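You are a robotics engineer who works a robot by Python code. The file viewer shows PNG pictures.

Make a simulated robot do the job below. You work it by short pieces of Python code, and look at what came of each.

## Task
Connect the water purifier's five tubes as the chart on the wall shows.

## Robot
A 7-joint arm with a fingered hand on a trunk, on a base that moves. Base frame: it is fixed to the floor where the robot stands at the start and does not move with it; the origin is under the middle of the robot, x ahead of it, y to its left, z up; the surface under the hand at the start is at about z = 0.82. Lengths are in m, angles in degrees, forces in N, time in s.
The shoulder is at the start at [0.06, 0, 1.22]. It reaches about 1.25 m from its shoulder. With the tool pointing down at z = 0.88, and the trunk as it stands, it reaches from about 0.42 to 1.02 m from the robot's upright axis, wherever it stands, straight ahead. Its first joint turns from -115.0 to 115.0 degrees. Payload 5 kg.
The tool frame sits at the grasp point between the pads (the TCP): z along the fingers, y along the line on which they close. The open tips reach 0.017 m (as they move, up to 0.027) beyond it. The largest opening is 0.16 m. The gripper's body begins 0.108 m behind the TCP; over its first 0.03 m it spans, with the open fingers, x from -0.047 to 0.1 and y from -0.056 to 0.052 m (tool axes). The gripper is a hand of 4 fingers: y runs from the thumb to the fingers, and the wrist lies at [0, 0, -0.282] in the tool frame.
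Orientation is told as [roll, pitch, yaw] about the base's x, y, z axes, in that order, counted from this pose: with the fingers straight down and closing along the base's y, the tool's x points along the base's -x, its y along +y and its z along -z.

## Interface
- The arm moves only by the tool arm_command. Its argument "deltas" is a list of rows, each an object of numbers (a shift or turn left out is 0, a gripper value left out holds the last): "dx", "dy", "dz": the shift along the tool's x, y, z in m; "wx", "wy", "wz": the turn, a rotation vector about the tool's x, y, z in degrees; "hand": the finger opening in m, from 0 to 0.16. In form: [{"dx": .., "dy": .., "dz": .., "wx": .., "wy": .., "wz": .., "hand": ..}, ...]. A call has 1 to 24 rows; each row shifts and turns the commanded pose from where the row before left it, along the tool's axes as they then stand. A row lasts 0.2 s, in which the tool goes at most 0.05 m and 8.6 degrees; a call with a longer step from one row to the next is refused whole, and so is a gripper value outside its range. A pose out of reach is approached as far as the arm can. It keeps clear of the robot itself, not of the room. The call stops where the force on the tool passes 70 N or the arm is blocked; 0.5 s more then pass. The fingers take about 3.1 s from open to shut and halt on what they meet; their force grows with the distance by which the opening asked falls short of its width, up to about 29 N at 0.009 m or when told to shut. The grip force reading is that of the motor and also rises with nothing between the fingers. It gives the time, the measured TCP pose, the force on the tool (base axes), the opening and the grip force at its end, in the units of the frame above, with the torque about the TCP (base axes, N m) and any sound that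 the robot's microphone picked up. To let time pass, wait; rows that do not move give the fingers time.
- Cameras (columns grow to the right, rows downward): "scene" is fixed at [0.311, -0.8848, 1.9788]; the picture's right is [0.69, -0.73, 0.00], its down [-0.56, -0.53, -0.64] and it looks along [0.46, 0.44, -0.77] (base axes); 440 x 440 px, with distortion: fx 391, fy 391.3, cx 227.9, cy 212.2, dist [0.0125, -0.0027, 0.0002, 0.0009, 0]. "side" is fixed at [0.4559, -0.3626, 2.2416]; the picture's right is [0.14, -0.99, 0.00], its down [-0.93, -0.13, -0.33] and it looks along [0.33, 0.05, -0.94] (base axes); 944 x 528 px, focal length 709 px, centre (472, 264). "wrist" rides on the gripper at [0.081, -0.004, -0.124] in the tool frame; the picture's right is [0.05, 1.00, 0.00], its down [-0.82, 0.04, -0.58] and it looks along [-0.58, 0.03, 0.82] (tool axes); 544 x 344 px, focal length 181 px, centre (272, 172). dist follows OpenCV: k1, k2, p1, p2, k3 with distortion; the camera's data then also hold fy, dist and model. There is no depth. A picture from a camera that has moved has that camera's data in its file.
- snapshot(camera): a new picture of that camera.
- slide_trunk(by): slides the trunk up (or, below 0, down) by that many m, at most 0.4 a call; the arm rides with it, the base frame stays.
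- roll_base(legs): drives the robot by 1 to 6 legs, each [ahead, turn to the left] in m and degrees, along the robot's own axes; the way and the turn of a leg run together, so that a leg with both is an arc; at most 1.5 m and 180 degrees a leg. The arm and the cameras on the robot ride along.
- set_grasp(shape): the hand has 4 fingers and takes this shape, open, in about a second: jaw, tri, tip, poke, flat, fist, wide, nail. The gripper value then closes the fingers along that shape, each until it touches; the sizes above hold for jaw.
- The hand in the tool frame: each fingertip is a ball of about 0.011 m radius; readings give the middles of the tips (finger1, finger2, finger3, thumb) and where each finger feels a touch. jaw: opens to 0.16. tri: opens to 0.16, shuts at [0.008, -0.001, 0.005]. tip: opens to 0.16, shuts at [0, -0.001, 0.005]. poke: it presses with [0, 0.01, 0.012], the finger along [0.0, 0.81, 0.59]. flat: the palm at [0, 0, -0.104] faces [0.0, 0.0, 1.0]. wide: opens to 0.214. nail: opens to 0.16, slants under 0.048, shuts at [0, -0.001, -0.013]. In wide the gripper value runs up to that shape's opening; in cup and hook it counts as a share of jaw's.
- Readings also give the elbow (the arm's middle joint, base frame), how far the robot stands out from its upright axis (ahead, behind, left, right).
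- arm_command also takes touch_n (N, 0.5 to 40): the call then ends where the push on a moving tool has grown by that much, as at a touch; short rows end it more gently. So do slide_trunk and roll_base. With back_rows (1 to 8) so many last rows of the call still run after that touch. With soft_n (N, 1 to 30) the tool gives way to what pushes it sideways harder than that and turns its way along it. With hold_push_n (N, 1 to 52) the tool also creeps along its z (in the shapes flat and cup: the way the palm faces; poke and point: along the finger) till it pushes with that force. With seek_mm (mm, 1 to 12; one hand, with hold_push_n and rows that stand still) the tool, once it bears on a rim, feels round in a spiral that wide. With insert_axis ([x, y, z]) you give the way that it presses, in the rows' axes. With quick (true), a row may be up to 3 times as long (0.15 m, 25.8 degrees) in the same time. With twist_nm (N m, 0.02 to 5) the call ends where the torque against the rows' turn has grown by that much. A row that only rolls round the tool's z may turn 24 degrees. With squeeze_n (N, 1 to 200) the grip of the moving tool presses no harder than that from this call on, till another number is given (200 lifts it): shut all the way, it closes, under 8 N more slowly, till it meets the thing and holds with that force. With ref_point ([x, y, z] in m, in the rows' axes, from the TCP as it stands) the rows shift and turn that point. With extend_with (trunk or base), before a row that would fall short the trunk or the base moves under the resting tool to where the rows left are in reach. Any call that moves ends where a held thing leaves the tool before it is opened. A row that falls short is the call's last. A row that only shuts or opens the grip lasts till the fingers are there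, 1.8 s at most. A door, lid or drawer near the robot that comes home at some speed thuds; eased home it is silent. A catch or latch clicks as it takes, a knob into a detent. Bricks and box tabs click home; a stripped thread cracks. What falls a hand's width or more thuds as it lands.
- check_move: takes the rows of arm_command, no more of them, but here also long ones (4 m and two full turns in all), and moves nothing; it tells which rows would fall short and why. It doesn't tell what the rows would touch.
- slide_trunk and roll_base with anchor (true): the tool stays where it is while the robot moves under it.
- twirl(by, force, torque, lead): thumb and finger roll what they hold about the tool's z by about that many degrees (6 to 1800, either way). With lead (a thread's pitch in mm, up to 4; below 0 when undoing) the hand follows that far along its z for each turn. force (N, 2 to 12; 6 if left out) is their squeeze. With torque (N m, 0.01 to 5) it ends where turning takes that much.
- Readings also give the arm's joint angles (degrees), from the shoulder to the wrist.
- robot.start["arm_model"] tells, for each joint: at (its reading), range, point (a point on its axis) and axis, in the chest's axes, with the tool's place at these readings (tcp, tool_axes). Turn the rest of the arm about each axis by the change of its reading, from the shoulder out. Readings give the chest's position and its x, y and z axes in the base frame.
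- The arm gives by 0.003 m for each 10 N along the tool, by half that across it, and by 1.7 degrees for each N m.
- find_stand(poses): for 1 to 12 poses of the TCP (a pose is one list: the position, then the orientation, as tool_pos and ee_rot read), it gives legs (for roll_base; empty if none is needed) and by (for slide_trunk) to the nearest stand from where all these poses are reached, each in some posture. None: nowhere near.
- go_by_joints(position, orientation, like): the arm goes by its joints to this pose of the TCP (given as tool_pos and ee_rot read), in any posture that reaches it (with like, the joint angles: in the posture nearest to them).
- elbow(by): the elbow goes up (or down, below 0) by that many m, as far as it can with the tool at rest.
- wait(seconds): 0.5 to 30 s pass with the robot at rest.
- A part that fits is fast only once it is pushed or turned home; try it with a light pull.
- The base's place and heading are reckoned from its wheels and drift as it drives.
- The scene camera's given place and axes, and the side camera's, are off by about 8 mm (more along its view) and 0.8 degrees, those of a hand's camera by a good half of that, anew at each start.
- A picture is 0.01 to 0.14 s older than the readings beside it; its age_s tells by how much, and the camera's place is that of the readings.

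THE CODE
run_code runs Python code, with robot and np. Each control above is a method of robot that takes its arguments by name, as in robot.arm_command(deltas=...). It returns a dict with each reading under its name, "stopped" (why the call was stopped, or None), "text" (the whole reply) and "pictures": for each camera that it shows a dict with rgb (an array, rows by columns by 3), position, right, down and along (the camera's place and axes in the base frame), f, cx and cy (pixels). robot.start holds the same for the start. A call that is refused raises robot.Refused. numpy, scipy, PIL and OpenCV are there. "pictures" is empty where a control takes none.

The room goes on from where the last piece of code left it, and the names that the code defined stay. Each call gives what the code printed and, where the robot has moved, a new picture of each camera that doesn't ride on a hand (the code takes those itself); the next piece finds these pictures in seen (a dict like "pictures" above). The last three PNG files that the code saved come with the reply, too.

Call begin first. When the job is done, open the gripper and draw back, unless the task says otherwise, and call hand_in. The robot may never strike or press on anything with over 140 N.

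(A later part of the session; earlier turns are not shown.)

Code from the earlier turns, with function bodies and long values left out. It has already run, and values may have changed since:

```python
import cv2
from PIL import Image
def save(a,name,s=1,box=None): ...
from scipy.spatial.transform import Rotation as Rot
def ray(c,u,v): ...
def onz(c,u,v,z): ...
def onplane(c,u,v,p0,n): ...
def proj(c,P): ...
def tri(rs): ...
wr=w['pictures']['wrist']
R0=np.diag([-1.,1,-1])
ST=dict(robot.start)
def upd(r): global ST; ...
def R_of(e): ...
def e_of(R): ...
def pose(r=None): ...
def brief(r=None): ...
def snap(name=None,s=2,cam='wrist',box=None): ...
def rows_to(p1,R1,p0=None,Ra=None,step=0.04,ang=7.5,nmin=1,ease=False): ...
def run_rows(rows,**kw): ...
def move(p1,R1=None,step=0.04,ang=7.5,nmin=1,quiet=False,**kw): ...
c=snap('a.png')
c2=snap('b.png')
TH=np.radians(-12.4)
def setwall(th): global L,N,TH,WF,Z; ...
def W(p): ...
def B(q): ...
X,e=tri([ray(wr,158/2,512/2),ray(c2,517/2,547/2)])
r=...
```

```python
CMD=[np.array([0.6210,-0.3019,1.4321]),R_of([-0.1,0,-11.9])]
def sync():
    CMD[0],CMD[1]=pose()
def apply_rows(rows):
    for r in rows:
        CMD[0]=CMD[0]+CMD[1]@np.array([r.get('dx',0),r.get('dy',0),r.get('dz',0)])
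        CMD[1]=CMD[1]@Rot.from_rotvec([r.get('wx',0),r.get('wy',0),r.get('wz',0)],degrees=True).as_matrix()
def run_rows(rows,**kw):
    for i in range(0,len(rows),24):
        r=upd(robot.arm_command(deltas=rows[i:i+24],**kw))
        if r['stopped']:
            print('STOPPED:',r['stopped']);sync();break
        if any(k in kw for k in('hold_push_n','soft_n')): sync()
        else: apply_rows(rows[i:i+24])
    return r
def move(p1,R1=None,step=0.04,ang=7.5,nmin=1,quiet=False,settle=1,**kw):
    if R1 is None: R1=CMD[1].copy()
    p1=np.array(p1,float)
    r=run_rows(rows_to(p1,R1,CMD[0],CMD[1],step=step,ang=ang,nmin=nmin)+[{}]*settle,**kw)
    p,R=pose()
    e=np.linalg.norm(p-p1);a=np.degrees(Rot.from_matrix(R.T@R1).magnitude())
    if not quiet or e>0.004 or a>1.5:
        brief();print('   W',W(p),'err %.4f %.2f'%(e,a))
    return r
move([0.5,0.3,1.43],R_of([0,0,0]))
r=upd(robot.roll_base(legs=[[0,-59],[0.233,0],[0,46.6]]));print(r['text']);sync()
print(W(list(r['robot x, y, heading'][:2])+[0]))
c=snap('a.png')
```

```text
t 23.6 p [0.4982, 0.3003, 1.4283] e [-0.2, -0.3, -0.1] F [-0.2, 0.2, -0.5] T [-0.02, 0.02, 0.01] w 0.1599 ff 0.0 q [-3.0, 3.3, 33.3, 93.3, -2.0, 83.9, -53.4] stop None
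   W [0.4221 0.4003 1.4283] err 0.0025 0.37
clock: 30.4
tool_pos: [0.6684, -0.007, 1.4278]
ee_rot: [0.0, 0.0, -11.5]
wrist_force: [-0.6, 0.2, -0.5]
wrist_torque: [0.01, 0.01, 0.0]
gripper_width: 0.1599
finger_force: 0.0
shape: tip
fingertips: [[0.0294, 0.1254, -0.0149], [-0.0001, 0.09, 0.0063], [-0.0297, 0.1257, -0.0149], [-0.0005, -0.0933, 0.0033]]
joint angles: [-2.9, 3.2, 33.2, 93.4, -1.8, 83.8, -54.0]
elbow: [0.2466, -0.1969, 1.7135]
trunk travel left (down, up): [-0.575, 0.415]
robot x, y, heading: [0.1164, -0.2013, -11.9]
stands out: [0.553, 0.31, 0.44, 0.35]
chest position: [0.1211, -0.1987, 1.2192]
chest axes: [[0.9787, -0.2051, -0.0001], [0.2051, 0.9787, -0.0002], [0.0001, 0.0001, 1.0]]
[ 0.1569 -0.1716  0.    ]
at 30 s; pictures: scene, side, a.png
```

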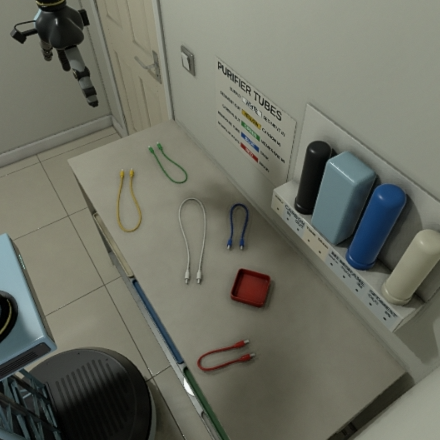

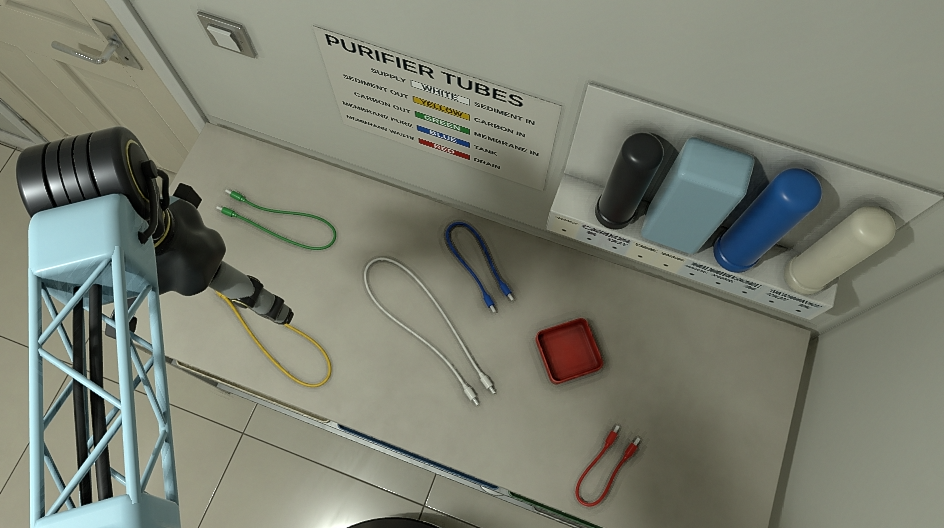

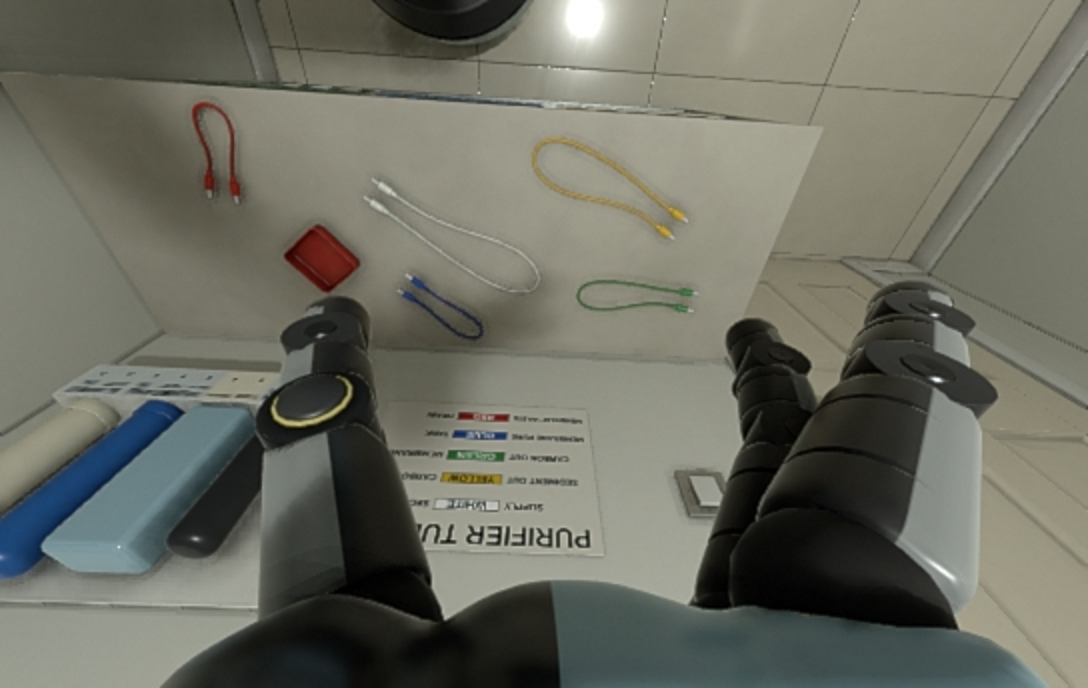

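```python
def Rt(head=0,tilt=0,roll=0,top=False):
    # head: deg in wall frame of plug axis; roll about plug axis (+: left side up)
    a=np.cos(np.radians(head))*N+np.sin(np.radians(head))*L
    t=np.radians(tilt)
    z=np.sin(t)*a-np.cos(t)*Z; x=-np.cos(t)*a-np.sin(t)*Z
    if top: x=-x
    R=np.c_[x,np.cross(z,x),z]
    return Rot.from_rotvec(a*np.radians(roll)).as_matrix()@R
def still(t=0.5): return upd(robot.wait(seconds=t))
def hand(wd,n=1,**kw):
    return run_rows([{'hand':wd}]+[{}]*n,**kw)
V=[]
hand(0.03)
move(B([0.85,-0.35,1.15]),Rt(0,15))
move(B([0.96,-0.33,0.97]),Rt(0,15));still()
V.append(snap('a.png'))
move(B([0.96,-0.46,0.97]),Rt(0,15));still()
V.append(snap('b.png'))
move(B([0.96,-0.60,0.97]),Rt(0,15));still()
V.append(snap('c.png'))
```

```text
t 37.4 p [0.7555, -0.5278, 1.1509] e [0.0, -15.2, -12.5] F [-0.5, -0.3, 0.8] T [-0.02, -0.02, -0.03] w 0.0298 ff 0.0 q [27.2, 18.8, 9.9, 110.2, 2.4, 36.7, -109.4] stop None
   W [ 0.8512 -0.3533  1.1509] err 0.0036 0.22
t 39.9 p [0.8671, -0.5314, 0.9727] e [0.0, -15.2, -12.5] F [-1.2, 0.1, -0.5] T [-0.05, 0.01, -0.01] w 0.0298 ff 0.1 q [19.8, 40.9, 7.4, 99.6, -2.5, 25.0, -102.1] stop None
   W [ 0.961  -0.3328  0.9727] err 0.0040 0.22
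t 42.4 p [0.8401, -0.6565, 0.972] e [0.1, -15.2, -12.5] F [0.9, -0.3, -0.7] T [-0.01, -0.02, 0.0] w 0.0298 ff 0.0 q [32.1, 44.8, 11.4, 92.2, -3.5, 29.7, -111.5] stop None
   W [ 0.9615 -0.4608  0.972 ] err 0.0026 0.23
t 44.3 p [0.8094, -0.7952, 0.9701] e [0.1, -15.2, -12.5] F [0.7, -0.8, 0.3] T [0.0, -0.03, -0.02] w 0.0298 ff 0.0 q [41.6, 51.4, 13.0, 78.9, -2.7, 37.8, -122.0] stop None
   W [ 0.9613 -0.6028  0.9701] err 0.0031 0.23
at 45 s; pictures: scene, side, a.png, b.png, c.png
```

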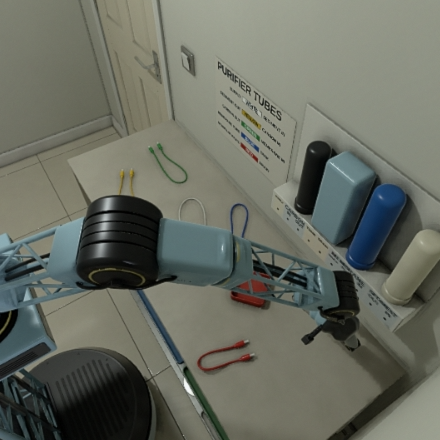

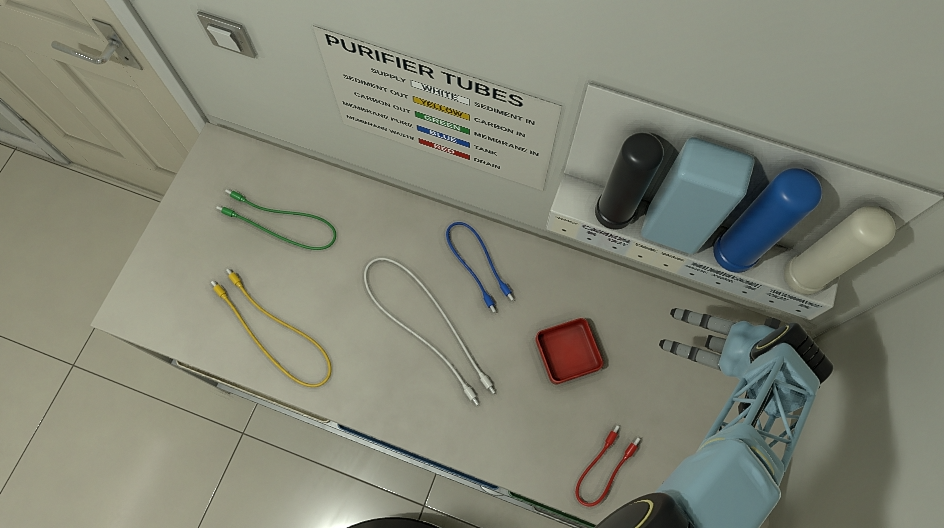

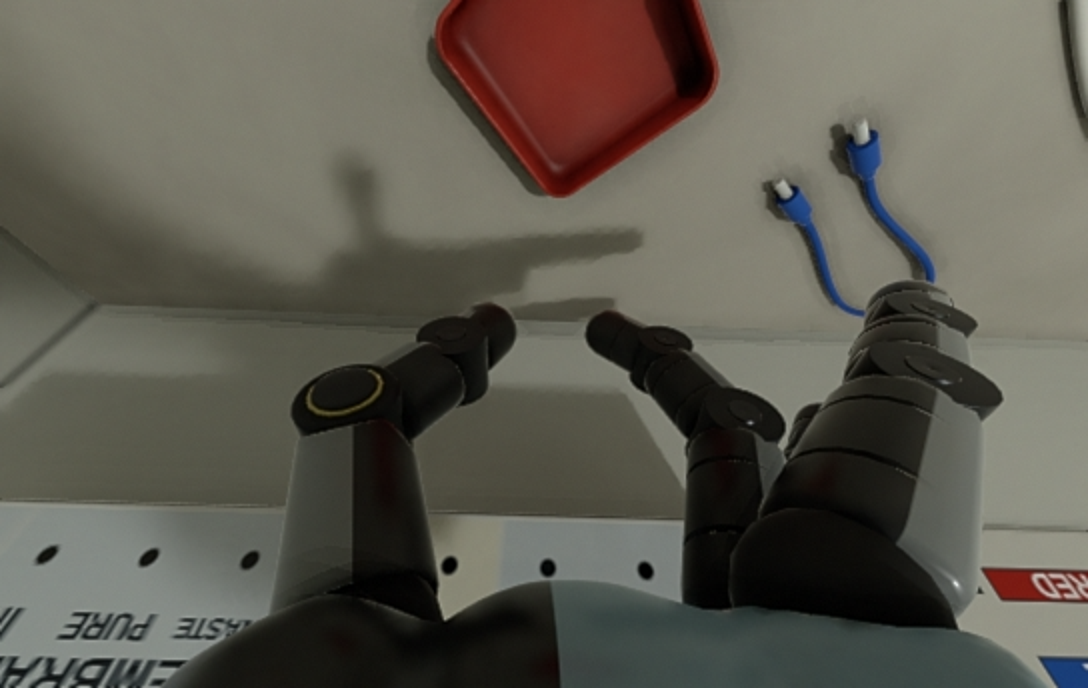

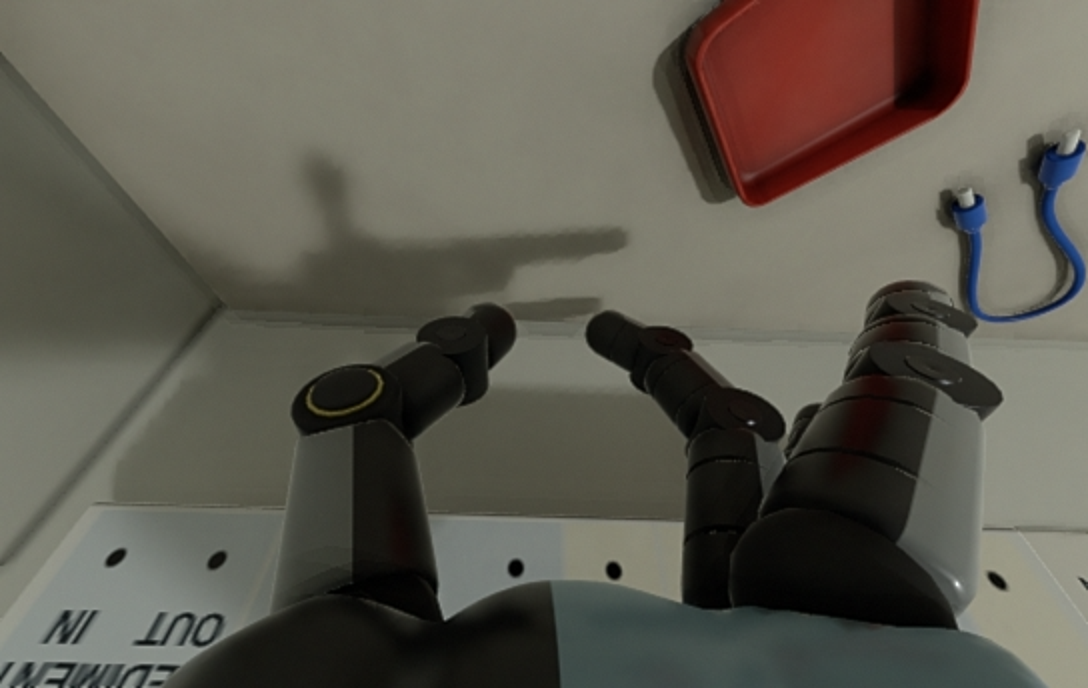

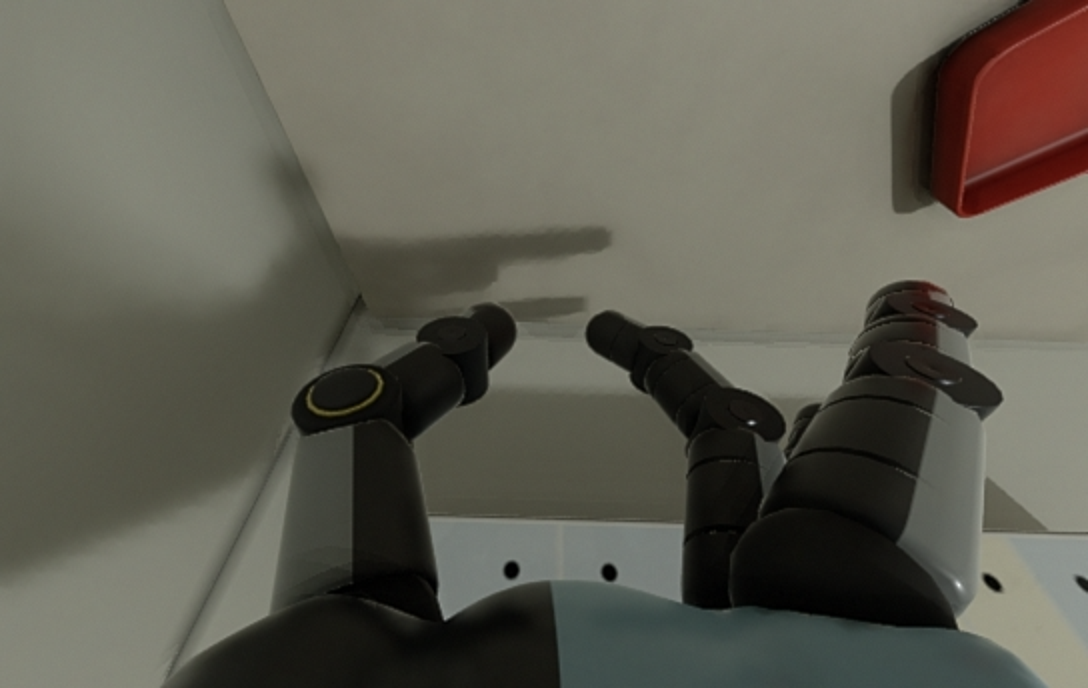

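```python
move(B([0.93,-0.60,1.08]),Rt(0,35))
move(B([0.99,-0.60,1.11]),Rt(0,55));still()
V.append(snap('a.png'))
move(B([0.99,-0.46,1.11]),Rt(0,55));still()
V.append(snap('b.png'))
move(B([0.99,-0.30,1.11]),Rt(0,55));still()
V.append(snap('c.png'))
for n,v in zip('abc',V[-3:]): save(v['rgb'][::-1,::-1],n+'.png',2)
```

```text
t 46.1 p [0.7784, -0.7873, 1.0818] e [-0.3, -35.0, -12.3] F [1.3, 0.5, 0.7] T [-0.06, -0.02, -0.05] w 0.0298 ff 0.1 q [60.8, 40.3, 31.0, 96.7, 6.7, 19.3, -136.4] stop None
   W [ 0.9293 -0.6018  1.0818] err 0.0026 0.26
t 47.4 p [0.8377, -0.7979, 1.1112] e [-0.3, -55.0, -12.4] F [-0.2, 0.4, 0.5] T [0.01, -0.01, 0.03] w 0.0298 ff 0.0 q [75.0, 51.9, 53.0, 98.7, 6.4, 1.6, -147.0] stop None
   W [ 0.9895 -0.5994  1.1112] err 0.0014 0.30
t 49.4 p [0.8695, -0.6604, 1.1109] e [-0.3, -55.1, -12.4] F [0.2, 0.5, -0.2] T [0.0, -0.02, 0.01] w 0.0298 ff 0.1 q [68.4, 45.4, 53.2, 111.2, 14.3, -11.2, -145.8] stop None
   W [ 0.991  -0.4583  1.1109] err 0.0022 0.32
t 51.7 p [0.904, -0.5068, 1.1112] e [-0.3, -55.1, -12.4] F [0.2, -0.1, 0.6] T [0.01, -0.01, 0.05] w 0.0298 ff 0.1 q [55.0, 39.7, 51.4, 119.6, 23.6, -23.5, -142.3] stop None
   W [ 0.9917 -0.3009  1.1112] err 0.0023 0.32
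at 52 s; pictures: scene, side, a.png, b.png, c.png
```

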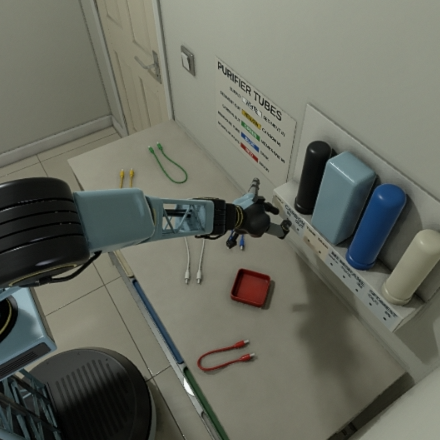

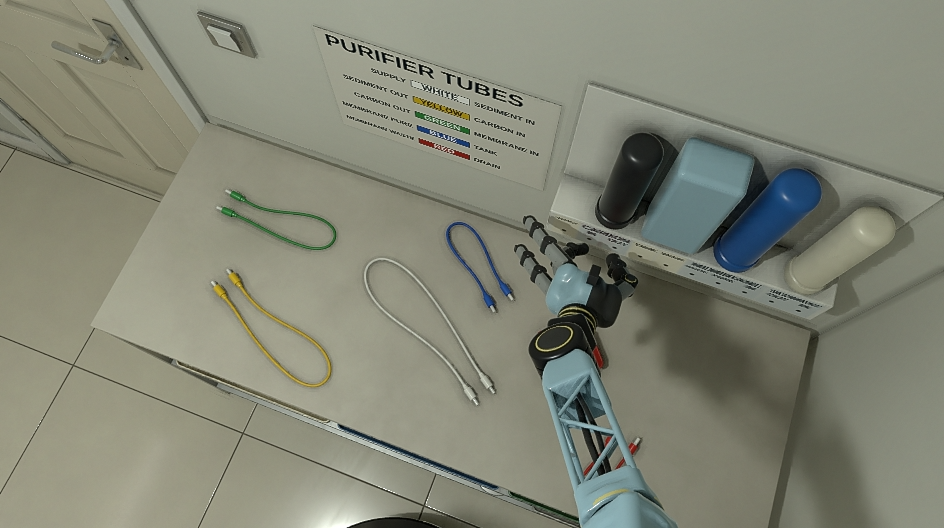

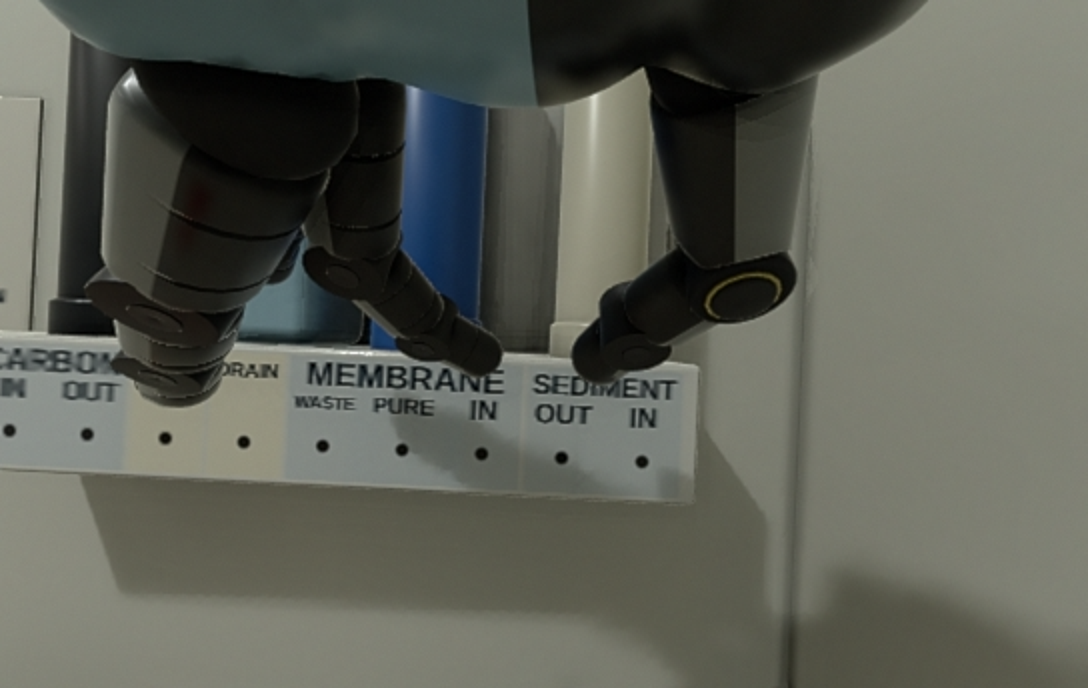

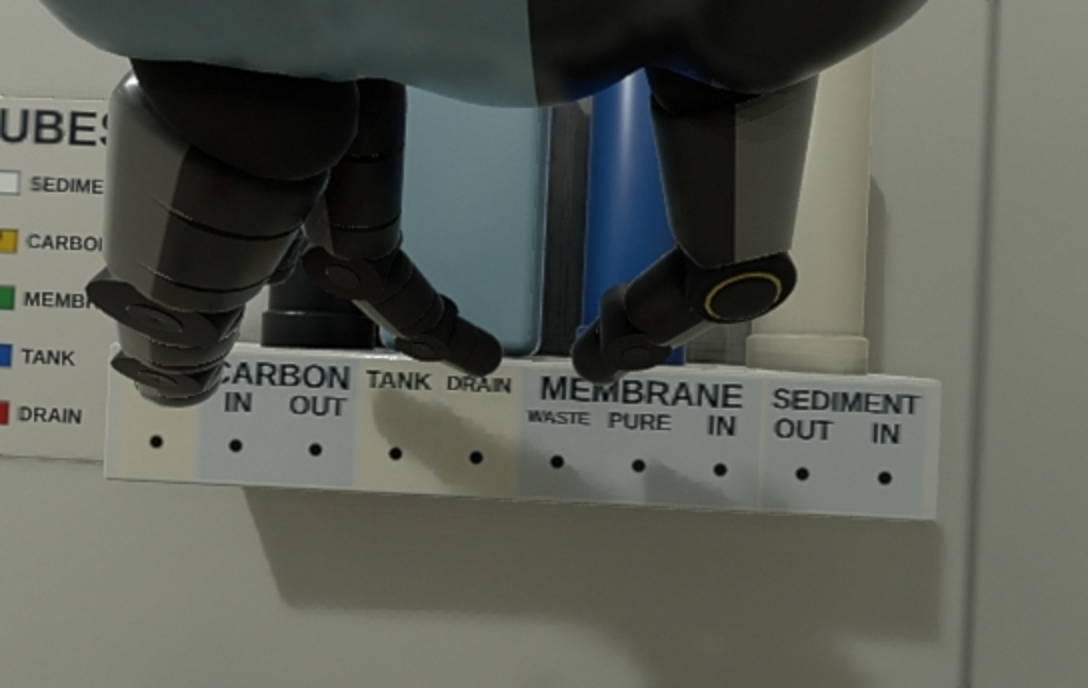

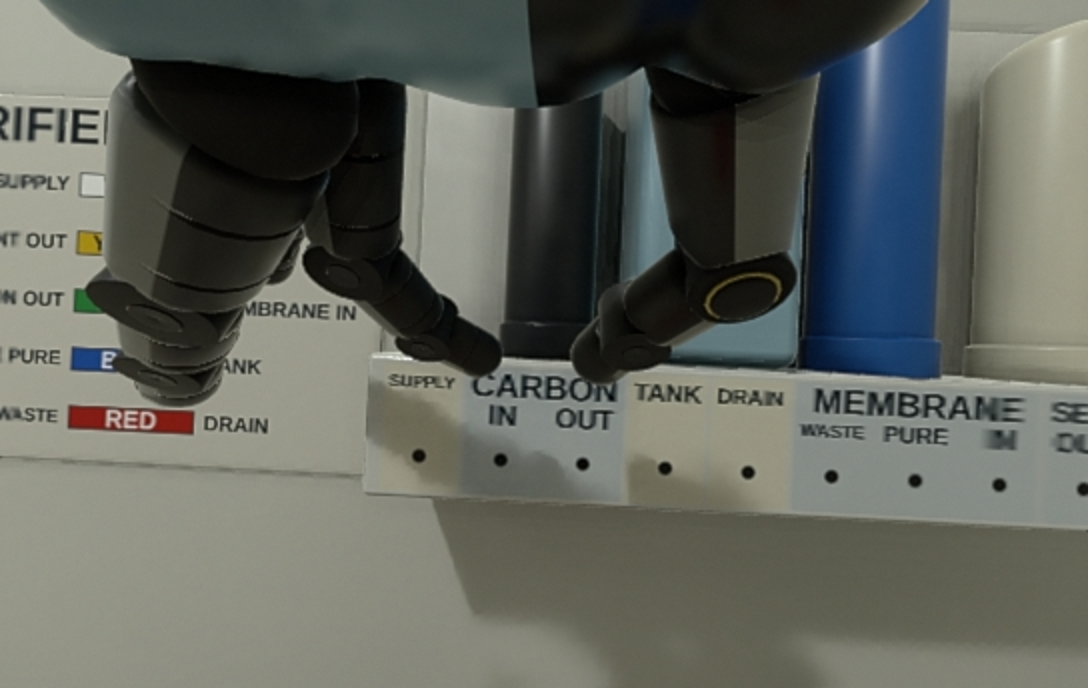

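```python
def spin(a):
    n=int(np.ceil(abs(a)/15));return run_rows([{'wz':a/n}]*n+[{}])
move(B([0.88,-0.33,1.12]),Rt(0,55))
spin(90);still();brief();V.append(snap())
spin(90);still();brief();V.append(snap())
move(B([0.99,-0.33,1.05]),Rt(0,55,top=True));still()
V.append(snap('a.png'))
move(B([0.99,-0.45,1.05]),Rt(0,55,top=True));still()
V.append(snap('b.png'))
move(B([0.99,-0.56,1.05]),Rt(0,55,20,top=True));still()
V.append(snap('c.png'))
```

```text
t 54.2 p [0.7871, -0.5135, 1.1193] e [-0.3, -55.1, -12.4] F [-0.8, 0.9, -0.1] T [-0.03, 0.03, -0.01] w 0.0298 ff 0.0 q [73.4, 36.0, 62.1, 133.0, 14.5, -24.9, -137.7] stop None
   W [ 0.879  -0.3325  1.1193] err 0.0028 0.32
t 56.6 p [0.7895, -0.5115, 1.122] e [55.1, 0.1, -102.4] F [0.2, 1.3, 0.3] T [-0.03, 0.01, -0.01] w 0.0298 ff 0.1 q [83.3, 58.8, 81.7, 133.0, 42.7, -38.0, -90.6] stop None
t 58.8 p [0.7885, -0.5124, 1.1216] e [0.3, 54.9, 167.6] F [0.3, 0.3, 0.1] T [-0.02, -0.03, 0.0] w 0.0298 ff 0.1 q [83.4, 87.3, 97.8, 132.9, 51.0, -61.4, -28.5] stop None
t 60.3 p [0.8957, -0.538, 1.0513] e [0.3, 54.9, 167.7] F [-0.7, 0.7, -0.3] T [-0.01, -0.01, 0.0] w 0.0298 ff 0.0 q [73.4, 89.4, 92.2, 118.7, 46.7, -56.6, -30.6] stop None
   W [ 0.9903 -0.3331  1.0513] err 0.0034 0.25
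t 62.7 p [0.8707, -0.6525, 1.0509] e [0.3, 55.0, 167.7] F [-1.1, -0.1, 0.1] T [0.02, 0.02, 0.0] w 0.0298 ff 0.1 q [81.1, 89.2, 89.9, 112.0, 53.7, -45.5, -42.9] stop None
   W [ 0.9905 -0.4503  1.0509] err 0.0011 0.23
t 64.5 p [0.8474, -0.762, 1.0505] e [-32.9, 50.4, 141.0] F [-0.3, -0.5, 0.0] T [0.04, -0.02, -0.01] w 0.0298 ff 0.0 q [86.4, 92.0, 91.8, 97.1, 91.6, -34.4, -69.9] stop None
   W [ 0.9913 -0.5623  1.0505] err 0.0026 0.37
at 65 s; pictures: scene, side, a.png, b.png, c.png
```

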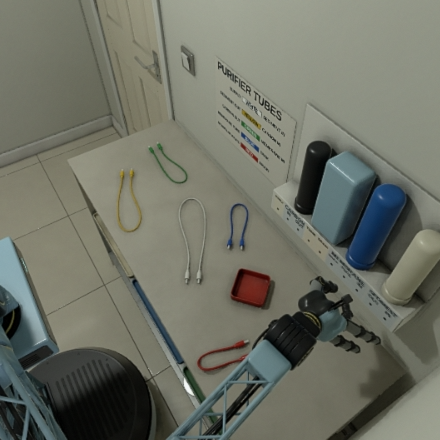

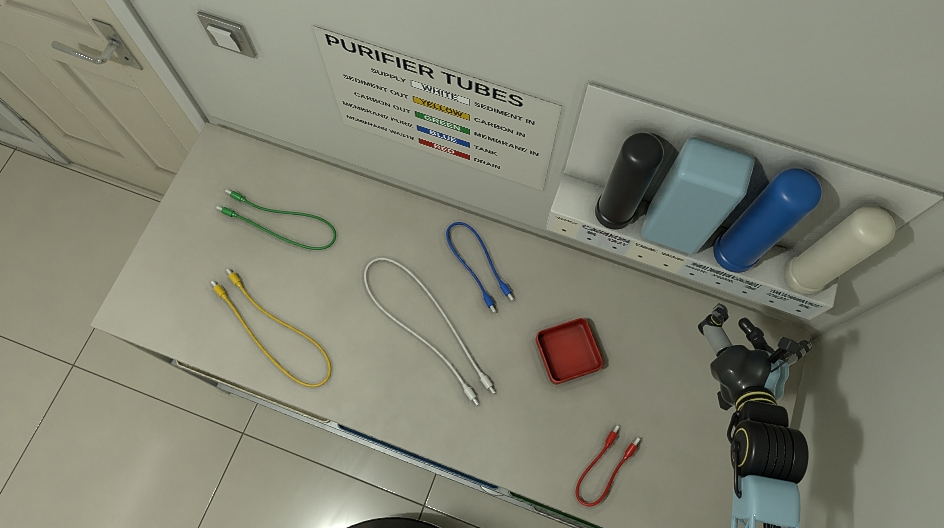

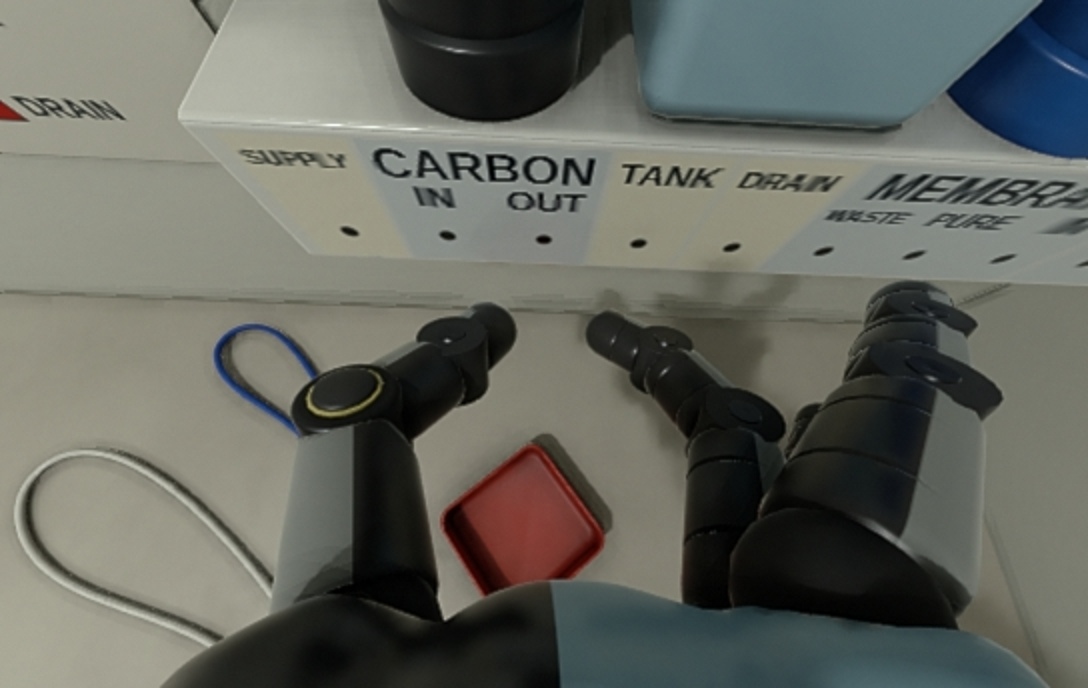

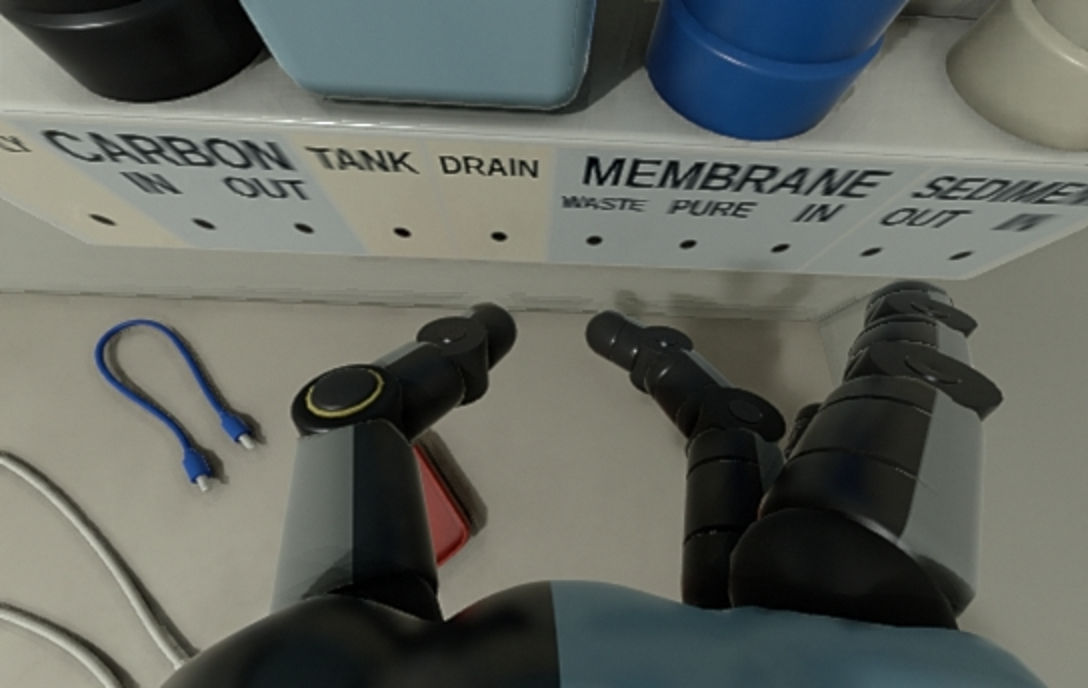

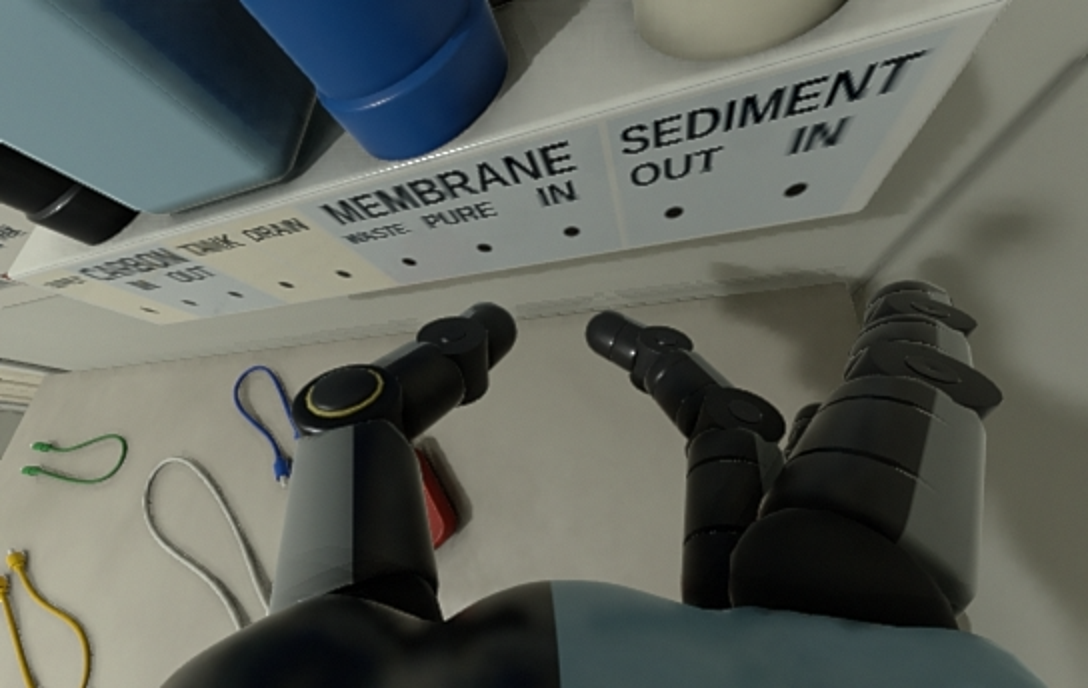

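```python
print(W(ST['elbow']))
r=upd(robot.elbow(by=0.4));print(r['text']);print(W(ST['elbow']))
from scipy.optimize import least_squares
c=V[0]
def relcam(c):
    p,R=c['tp'],c['tR']
    return R.T@(c['position']-p),R.T@np.c_[c['right'],c['down'],c['along']]
for c in V: 
    a,b=relcam(c);print(a,b[:,2],b[:,0])
```

```text
[ 0.2972 -0.6601  1.188 ]
clock: 68.0
tool_pos: [0.846, -0.7608, 1.0505]
ee_rot: [-32.8, 50.4, 141.2]
wrist_force: [-0.4, 0.1, 0.3]
wrist_torque: [0.0, 0.02, 0.04]
gripper_width: 0.0298
finger_force: 0.1
shape: tip
fingertips: [[0.0294, 0.1254, -0.0149], [0.0007, 0.0266, 0.0067], [-0.0297, 0.1257, -0.0149], [0.0001, -0.0284, 0.0042]]
joint angles: [80.7, 65.7, 63.9, 97.1, 161.3, -8.8, -117.4]
elbow: [0.1965, -0.6776, 1.3932]
out of reach, approached as far as the arm can: row 1
trunk travel left (down, up): [-0.558, 0.432]
robot x, y, heading: [0.1164, -0.2013, -12.0]
stands out: [0.852, 0.31, 0.35, 0.55]
chest position: [0.1205, -0.1995, 1.2043]
chest axes: [[0.9786, -0.206, -0.0001], [0.206, 0.9786, 0.0004], [0.0, -0.0004, 1.0]]
[ 0.3374 -0.6196  1.3932]
[ 0.0818 -0.0047 -0.1232] [-0.5766  0.0292  0.8165] [0.0529 0.9986 0.0017]
[ 0.0821 -0.0044 -0.1239] [-0.5786  0.0294  0.8152] [0.0515 0.9986 0.0004]
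[ 0.0808 -0.0047 -0.1247] [-0.576   0.0284  0.8169] [0.0515 0.9987 0.0015]
[ 0.0816 -0.0055 -0.1239] [-0.5774  0.0323  0.8159] [ 0.0527  0.9986 -0.0022]
[ 0.0811 -0.0043 -0.1246] [-0.5752  0.0313  0.8175] [ 0.0535  0.9986 -0.0005]
[ 0.0807 -0.0047 -0.1242] [-0.5762  0.0324  0.8167] [ 0.0529  0.9985 -0.0022]
[ 0.0809 -0.0057 -0.1229] [-0.5778  0.0317  0.8155] [ 0.0516  0.9986 -0.0023]
[ 0.0812 -0.0034 -0.1229] [-0.576   0.0293  0.8169] [0.0513 0.9986 0.0003]
[ 0.0819 -0.0037 -0.1239] [-0.5765  0.0314  0.8166] [ 0.052   0.9987 -0.0016]
[ 0.0821 -0.0027 -0.1246] [-0.5756  0.0312  0.8171] [ 0.0511  0.9987 -0.002 ]
[ 0.0814 -0.005  -0.1236] [-0.5744  0.0308  0.818 ] [ 0.0518  0.9987 -0.0012]
at 68 s; pictures: scene, side
```

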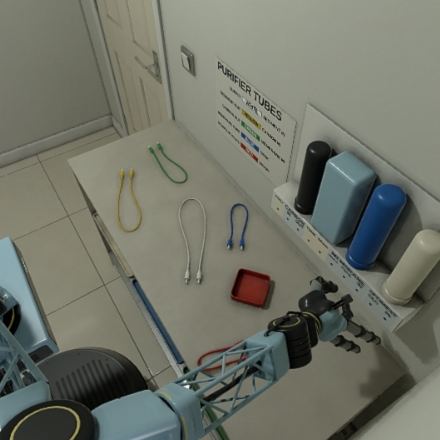

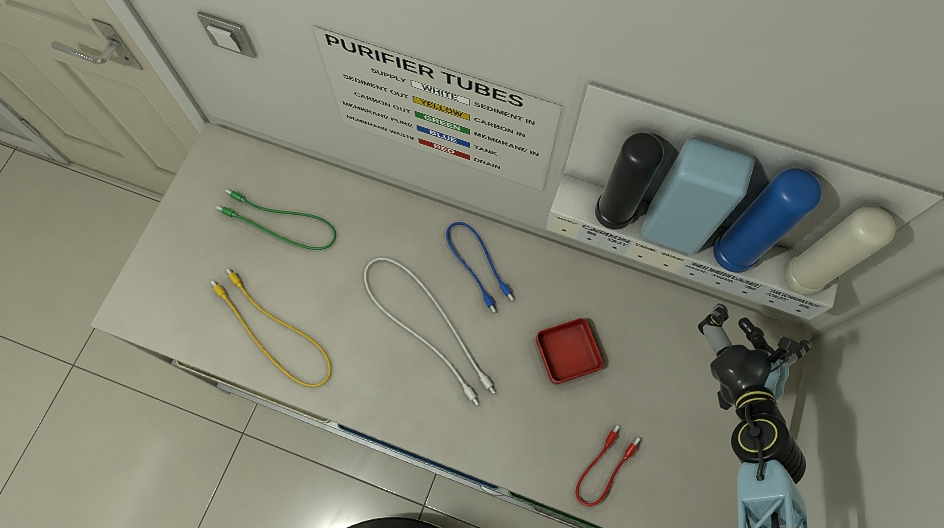

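```python
CT=np.array([0.081,-0.004,-0.124])
def camR(c): return np.c_[c['right'],c['down'],c['along']]
def corr(c,x):
    R=camR(c);d=dict(c)
    d['position']=c['position']+R@x[:3]
    R2=R@Rot.from_rotvec(x[3:6]).as_matrix()
    d['right'],d['down'],d['along']=R2.T
    return d
def ports_of(y):
    n=np.array([np.cos(y[3]),np.sin(y[3]),0]);l=np.array([-n[1],n[0],0])
    return np.array([y[:3]-l*y[4]*(i-4.5) for i in range(10)])
def blobs(c):
    g=c['rgb'].astype(float).mean(2)
    bg=cv2.medianBlur(g.astype(np.uint8),15).astype(float)
    m=((g<0.5*bg)&(bg>45)).astype(np.uint8)
    n,lab,st,cen=cv2.connectedComponentsWithStats(m)
    out=[]
    for i in range(1,n):
        if 6<=st[i,4]<=110 and st[i,2]<16 and st[i,3]<14:
            mk=cv2.dilate((lab==i).astype(np.uint8),np.ones((3,3)))>0
            ring=(cv2.dilate(mk.astype(np.uint8),np.ones((5,5)))>0)&~mk
            b=np.median(g[ring])
            if g[ring].min()<0.6*b: continue
            wv=np.clip(b-g,0,None)*mk;yy,xx=np.nonzero(mk)
            out.append([(wv[yy,xx]*xx).sum()/wv.sum()+0.5,(wv[yy,xx]*yy).sum()/wv.sum()+0.5,wv.sum()/(b-g[mk].min())])
    return np.array(out)
y0=np.r_[B([1.056,-0.46,1.037]),TH,0.05]; x0=np.zeros(6)
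BL=[blobs(c) for c in V]
for thr in (14,6,3,2):
    obs=[]
    for k,c in enumerate(V):
        pp=proj(corr(c,x0),ports_of(y0))
        for i in range(10):
            if len(BL[k])==0: continue
            d=np.linalg.norm(BL[k][:,:2]-pp[i],axis=1);j=d.argmin()
            if d[j]<thr: obs.append((k,i,BL[k][j,:2],BL[k][j,2]))
    def res(z):
        P=ports_of(z[6:]);cs=[corr(c,z[:6]) for c in V]
        return np.r_[np.concatenate([proj(cs[k],P[i])-uv for k,i,uv,_ in obs]),z[:3]/0.005*0.3,z[3:6]/0.01*0.3]
    s=least_squares(res,np.r_[x0,y0],loss='soft_l1',f_scale=0.5);x0,y0=s.x[:6],s.x[6:]
    print(thr,len(obs),np.sqrt(np.mean(s.fun**2)),x0[:3],np.degrees(x0[3:]),W(y0[:3]),np.degrees(y0[3]),y0[4])
rr=s.fun[:-6].reshape(-1,2)
for k in range(len(V)):
    m=[j for j,o in enumerate(obs) if o[0]==k];print(k,len(m),rr[m].mean(0) if m else None,rr[m].std(0) if m else None)
for k,i,uv,a in obs:
    if k==4:
        c=corr(V[4],x0);z=(ports_of(y0)[i]-c['position'])@c['along'];print(i,2*np.sqrt(a/np.pi)*z/c['f'])
```

```text
14 46 0.3813806565962596 [-0.0024 -0.0022 -0.009 ] [-0.002  -0.3238 -0.0955] [ 1.0457 -0.4486  1.0462] -11.85730036072647 0.04779656055563321
6 84 0.4847501720259925 [-0.0024 -0.0032 -0.0089] [-0.0627 -0.3313 -0.1713] [ 1.0471 -0.4487  1.0458] -11.694406146530685 0.04789699556799215
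3 83 0.4241853308616461 [-0.0022 -0.003  -0.0088] [-0.0208 -0.3588 -0.1729] [ 1.0471 -0.4486  1.0457] -11.705040779461324 0.047893354090916405
2 82 0.377624006422744 [-0.0022 -0.003  -0.0088] [-0.0165 -0.377  -0.1654] [ 1.047  -0.4486  1.0458] -11.716796805248414 0.0478925940448273
0 5 [0.1883 0.2835] [0.4871 0.2746]
1 5 [ 0.6408 -0.5582] [0.5943 0.0953]
2 3 [0.7868 0.2695] [0.2358 0.192 ]
3 9 [ 0.1982 -0.0367] [0.3109 0.0988]
4 10 [-0.5475  0.2402] [0.1856 0.273 ]
5 9 [-0.2059  0.0009] [0.2022 0.1179]
6 5 [0.4912 0.261 ] [0.0449 0.053 ]
7 10 [ 0.0495 -0.067 ] [0.1052 0.0876]
8 8 [-0.4078  0.1608] [0.1416 0.0633]
9 10 [-0.0776 -0.2256] [0.2682 0.1271]
10 8 [ 0.3852 -0.1195] [0.2423 0.1966]
0 0.007356466257312201
1 0.0072435861893905135
2 0.00717169916779786
3 0.007372726580369038
4 0.007394276695641908
5 0.007448230231597932
6 0.007457623805976371
7 0.0073444379150507
8 0.007319969817884783
9 0.0074594427428909035
at 68 s; pictures: none, as the robot has not moved
```

```python
XC=x0.copy();YP=y0.copy();setwall(YP[3]);PORT=ports_of(YP);print(W(PORT))
rel=[relcam(c) for c in V]
CT=np.mean([a for a,b in rel],0);CR=Rot.from_matrix([b for a,b in rel]).mean().as_matrix()
print(CT,CR)
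CTc=CT+CR@XC[:3];CRc=CR@Rot.from_rotvec(XC[3:]).as_matrix()
TC=dict(position=CTc,right=CRc[:,0],down=CRc[:,1],along=CRc[:,2],f=180.6,cx=272.,cy=172.)
print(CTc)
def draw(c,name,pts=(),lines=(),box=None,s=4,circ=(),cam=None,gain=1.0):
    cam=cam or c
    box=box or (0,0,c['rgb'].shape[1],c['rgb'].shape[0])
    im=Image.fromarray(np.clip(c['rgb'].astype(float)*gain,0,255).astype(np.uint8)).crop(box);im=np.array(im.resize((int(im.width*s),int(im.height*s)),Image.BICUBIC))
    f=lambda P:tuple(int(round(t)) for t in (proj(cam,P)-box[:2])*s-0.5)
    for P in pts: cv2.drawMarker(im,f(P),(255,0,255),cv2.MARKER_CROSS,9,1)
    for P,Q in lines: cv2.line(im,f(P),f(Q),(0,255,255),1)
    for P,r in circ: cv2.circle(im,f(P),int(r*cam['f']/((np.array(P)-cam['position'])@cam['along'])*s),(255,255,0),1)
    Image.fromarray(im).save(name)
ft=np.array(V[9]['st']['fingertips'])
draw(V[9],'a.png',pts=ft,circ=[(p,0.011) for p in ft],cam=TC,box=(190,120,500,230),s=4,gain=1.6)
def wsnap(name=None,s=2,box=None):
    c=corr(snap(name,s,'wrist',box),XC)
    c['tR']=camR(c)@CRc.T;c['tp']=c['position']-c['tR']@CTc
    return c
c=corr(V[9],XC)
for n,(u,v) in dict(b1=(200,470),b2=(236,428)).items(): print(n,W(onz(c,u/2,v/2,0.828)))
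X,e=tri([ray(corr(V[0],XC),863/2,155/2),ray(corr(V[9],XC),198/2,467/2),ray(corr(V[1],XC),1060/2,166/2)]);print(W(X),e)
print(robot.check_move(deltas=rows_to(B([0.75,-0.45,0.95]),Rt(0,30,top=True),step=1,ang=90))['text'])
```

```text
[[ 1.0416 -0.2456  1.0458]
 [ 1.0416 -0.2935  1.0458]
 [ 1.0416 -0.3414  1.0458]
 [ 1.0416 -0.3893  1.0458]
 [ 1.0416 -0.4372  1.0458]
 [ 1.0416 -0.485   1.0458]
 [ 1.0416 -0.5329  1.0458]
 [ 1.0416 -0.5808  1.0458]
 [ 1.0416 -0.6287  1.0458]
 [ 1.0416 -0.6766  1.0458]]
[ 0.0814 -0.0044 -0.1239] [[ 0.0521 -0.8155 -0.5764]
 [ 0.9986  0.0421  0.0307]
 [-0.0007 -0.5772  0.8166]]
[ 0.0888 -0.007  -0.1293]
b1 [ 0.9271 -0.1481  0.828 ]
b2 [ 0.9662 -0.1693  0.828 ]
[ 0.9297 -0.1519  0.8346] [0.0008, 0.0007, 0.0003]
every row is in reach
fingertips at the last pose, as now bent (base frame): [[0.636, -0.719, 0.979], [0.641, -0.619, 0.945], [0.585, -0.709, 0.949], [0.651, -0.566, 0.947]]
at 68 s; pictures: scene, side, a.png
```

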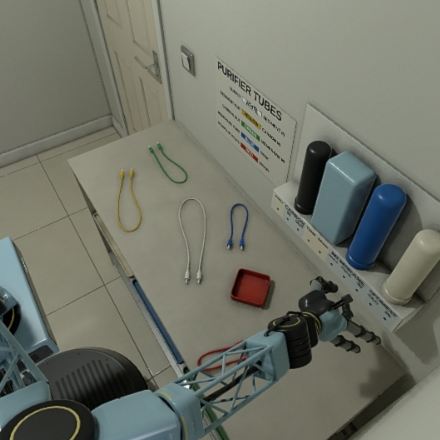

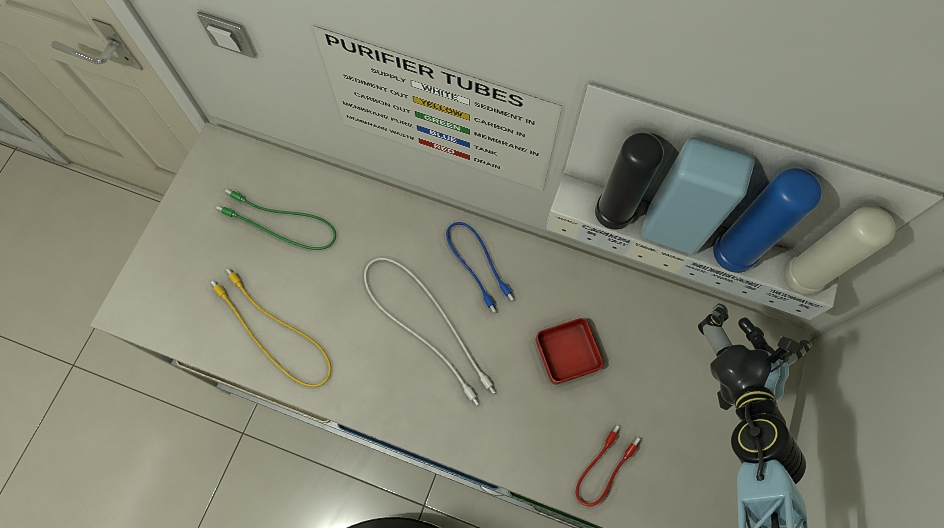

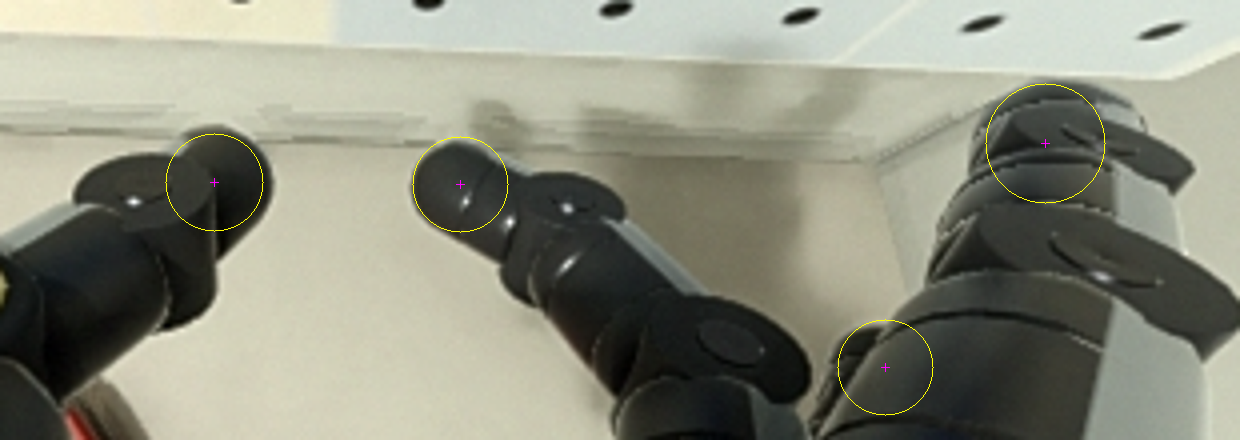

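```python
def brief(r=None):
    r=r or ST
    print('t',r['clock'],'W',W(r['tool_pos']),'F',W(r['wrist_force']).round(1),'T',W(r['wrist_torque']).round(2),'w',r['gripper_width'],'ff',r['finger_force'],'q',r['joint angles'],'elb',W(r['elbow']).round(2),'stop',r['stopped'])
def move(p1,R1=None,step=0.04,ang=7.5,nmin=1,quiet=False,settle=1,chunk=6,**kw):
    if R1 is None: R1=CMD[1].copy()
    p1=np.array(p1,float)
    rows=rows_to(p1,R1,CMD[0],CMD[1],step=step,ang=ang,nmin=nmin)
    if step<0.02: chunk=23
    for i in range(0,len(rows),chunk):
        r=run_rows(rows[i:i+chunk]+([{}]*settle if i+chunk>=len(rows) else []),**kw)
        if r['stopped']: break
        if 'out of reach' in r['text']:
            print([l for l in r['text'].split('\n') if 'reach' in l]);sync();brief();raise RuntimeError('reach')
        if W(r['elbow'])[1]<-0.655 and i+chunk<len(rows):
            brief();raise RuntimeError('elbow near wall')
    p,R=pose()
    e=np.linalg.norm(p-p1);a=np.degrees(Rot.from_matrix(R.T@R1).magnitude())
    if not quiet or e>0.005 or a>1.5:
        brief();print('   err',W(p-p1),'%.2f'%a)
    return r
def gj(p,R,like=None):
    kw=dict(like=list(map(float,like))) if like is not None else {}
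    r=upd(robot.go_by_joints(position=list(map(float,p)),orientation=list(map(float,e_of(R))),**kw))
    if r['stopped']: sync()
    else: CMD[0],CMD[1]=np.array(p,float),R.copy()
    brief();return r
def trunk(by,**kw):
    r=upd(robot.slide_trunk(by=by,**kw));sync();brief();print(r['trunk travel left (down, up)']);return r
sync()
move(B([0.90,-0.45,1.08]),Rt(0,55,10,top=True))
trunk(0.25)
move(B([0.80,-0.30,1.20]),Rt(0,55,0,top=True))
gj(B([0.80,-0.30,1.15]),Rt(0,55,0,top=True),like=[20,40,0,125,10,-45,50])
```

```text
t 69.5 W [ 0.9018 -0.449   1.0829] F [-0.  -0.4 -0.2] T [0.04 0.06 0.01] w 0.0298 ff 0.1 q [77.4, 44.4, 55.0, 121.3, 151.4, 12.5, -99.9] elb [ 0.33 -0.52  1.55] stop None
   err [0.0018 0.001  0.0029] 0.13
t 73.2 W [ 0.9021 -0.449   1.332 ] F [0.4 0.8 0.4] T [-0.01 -0.01 -0.01] w 0.0298 ff 0.0 q [77.0, 43.6, 54.6, 121.3, 150.9, 12.2, -99.0] elb [ 0.33 -0.52  1.8 ] stop None
[-0.817, 0.173]
t 75.2 W [ 0.7992 -0.3009  1.2002] F [-0.4 -0.1  0.1] T [ 0.01  0.02 -0.01] w 0.0298 ff 0.1 q [34.2, 40.1, 14.8, 143.2, 163.7, 54.1, -101.7] elb [ 0.51 -0.36  1.82] stop None
   err [-0.0008 -0.0009  0.0002] 0.43
t 82.4 W [ 0.8    -0.299   1.1497] F [-0.8  0.2  0.7] T [-0.02 -0.    0.01] w 0.0298 ff 0.1 q [35.4, 48.3, 15.9, 141.1, -14.8, -58.8, 73.5] elb [ 0.55 -0.39  1.76] stop None
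at 82 s; pictures: scene, side
```

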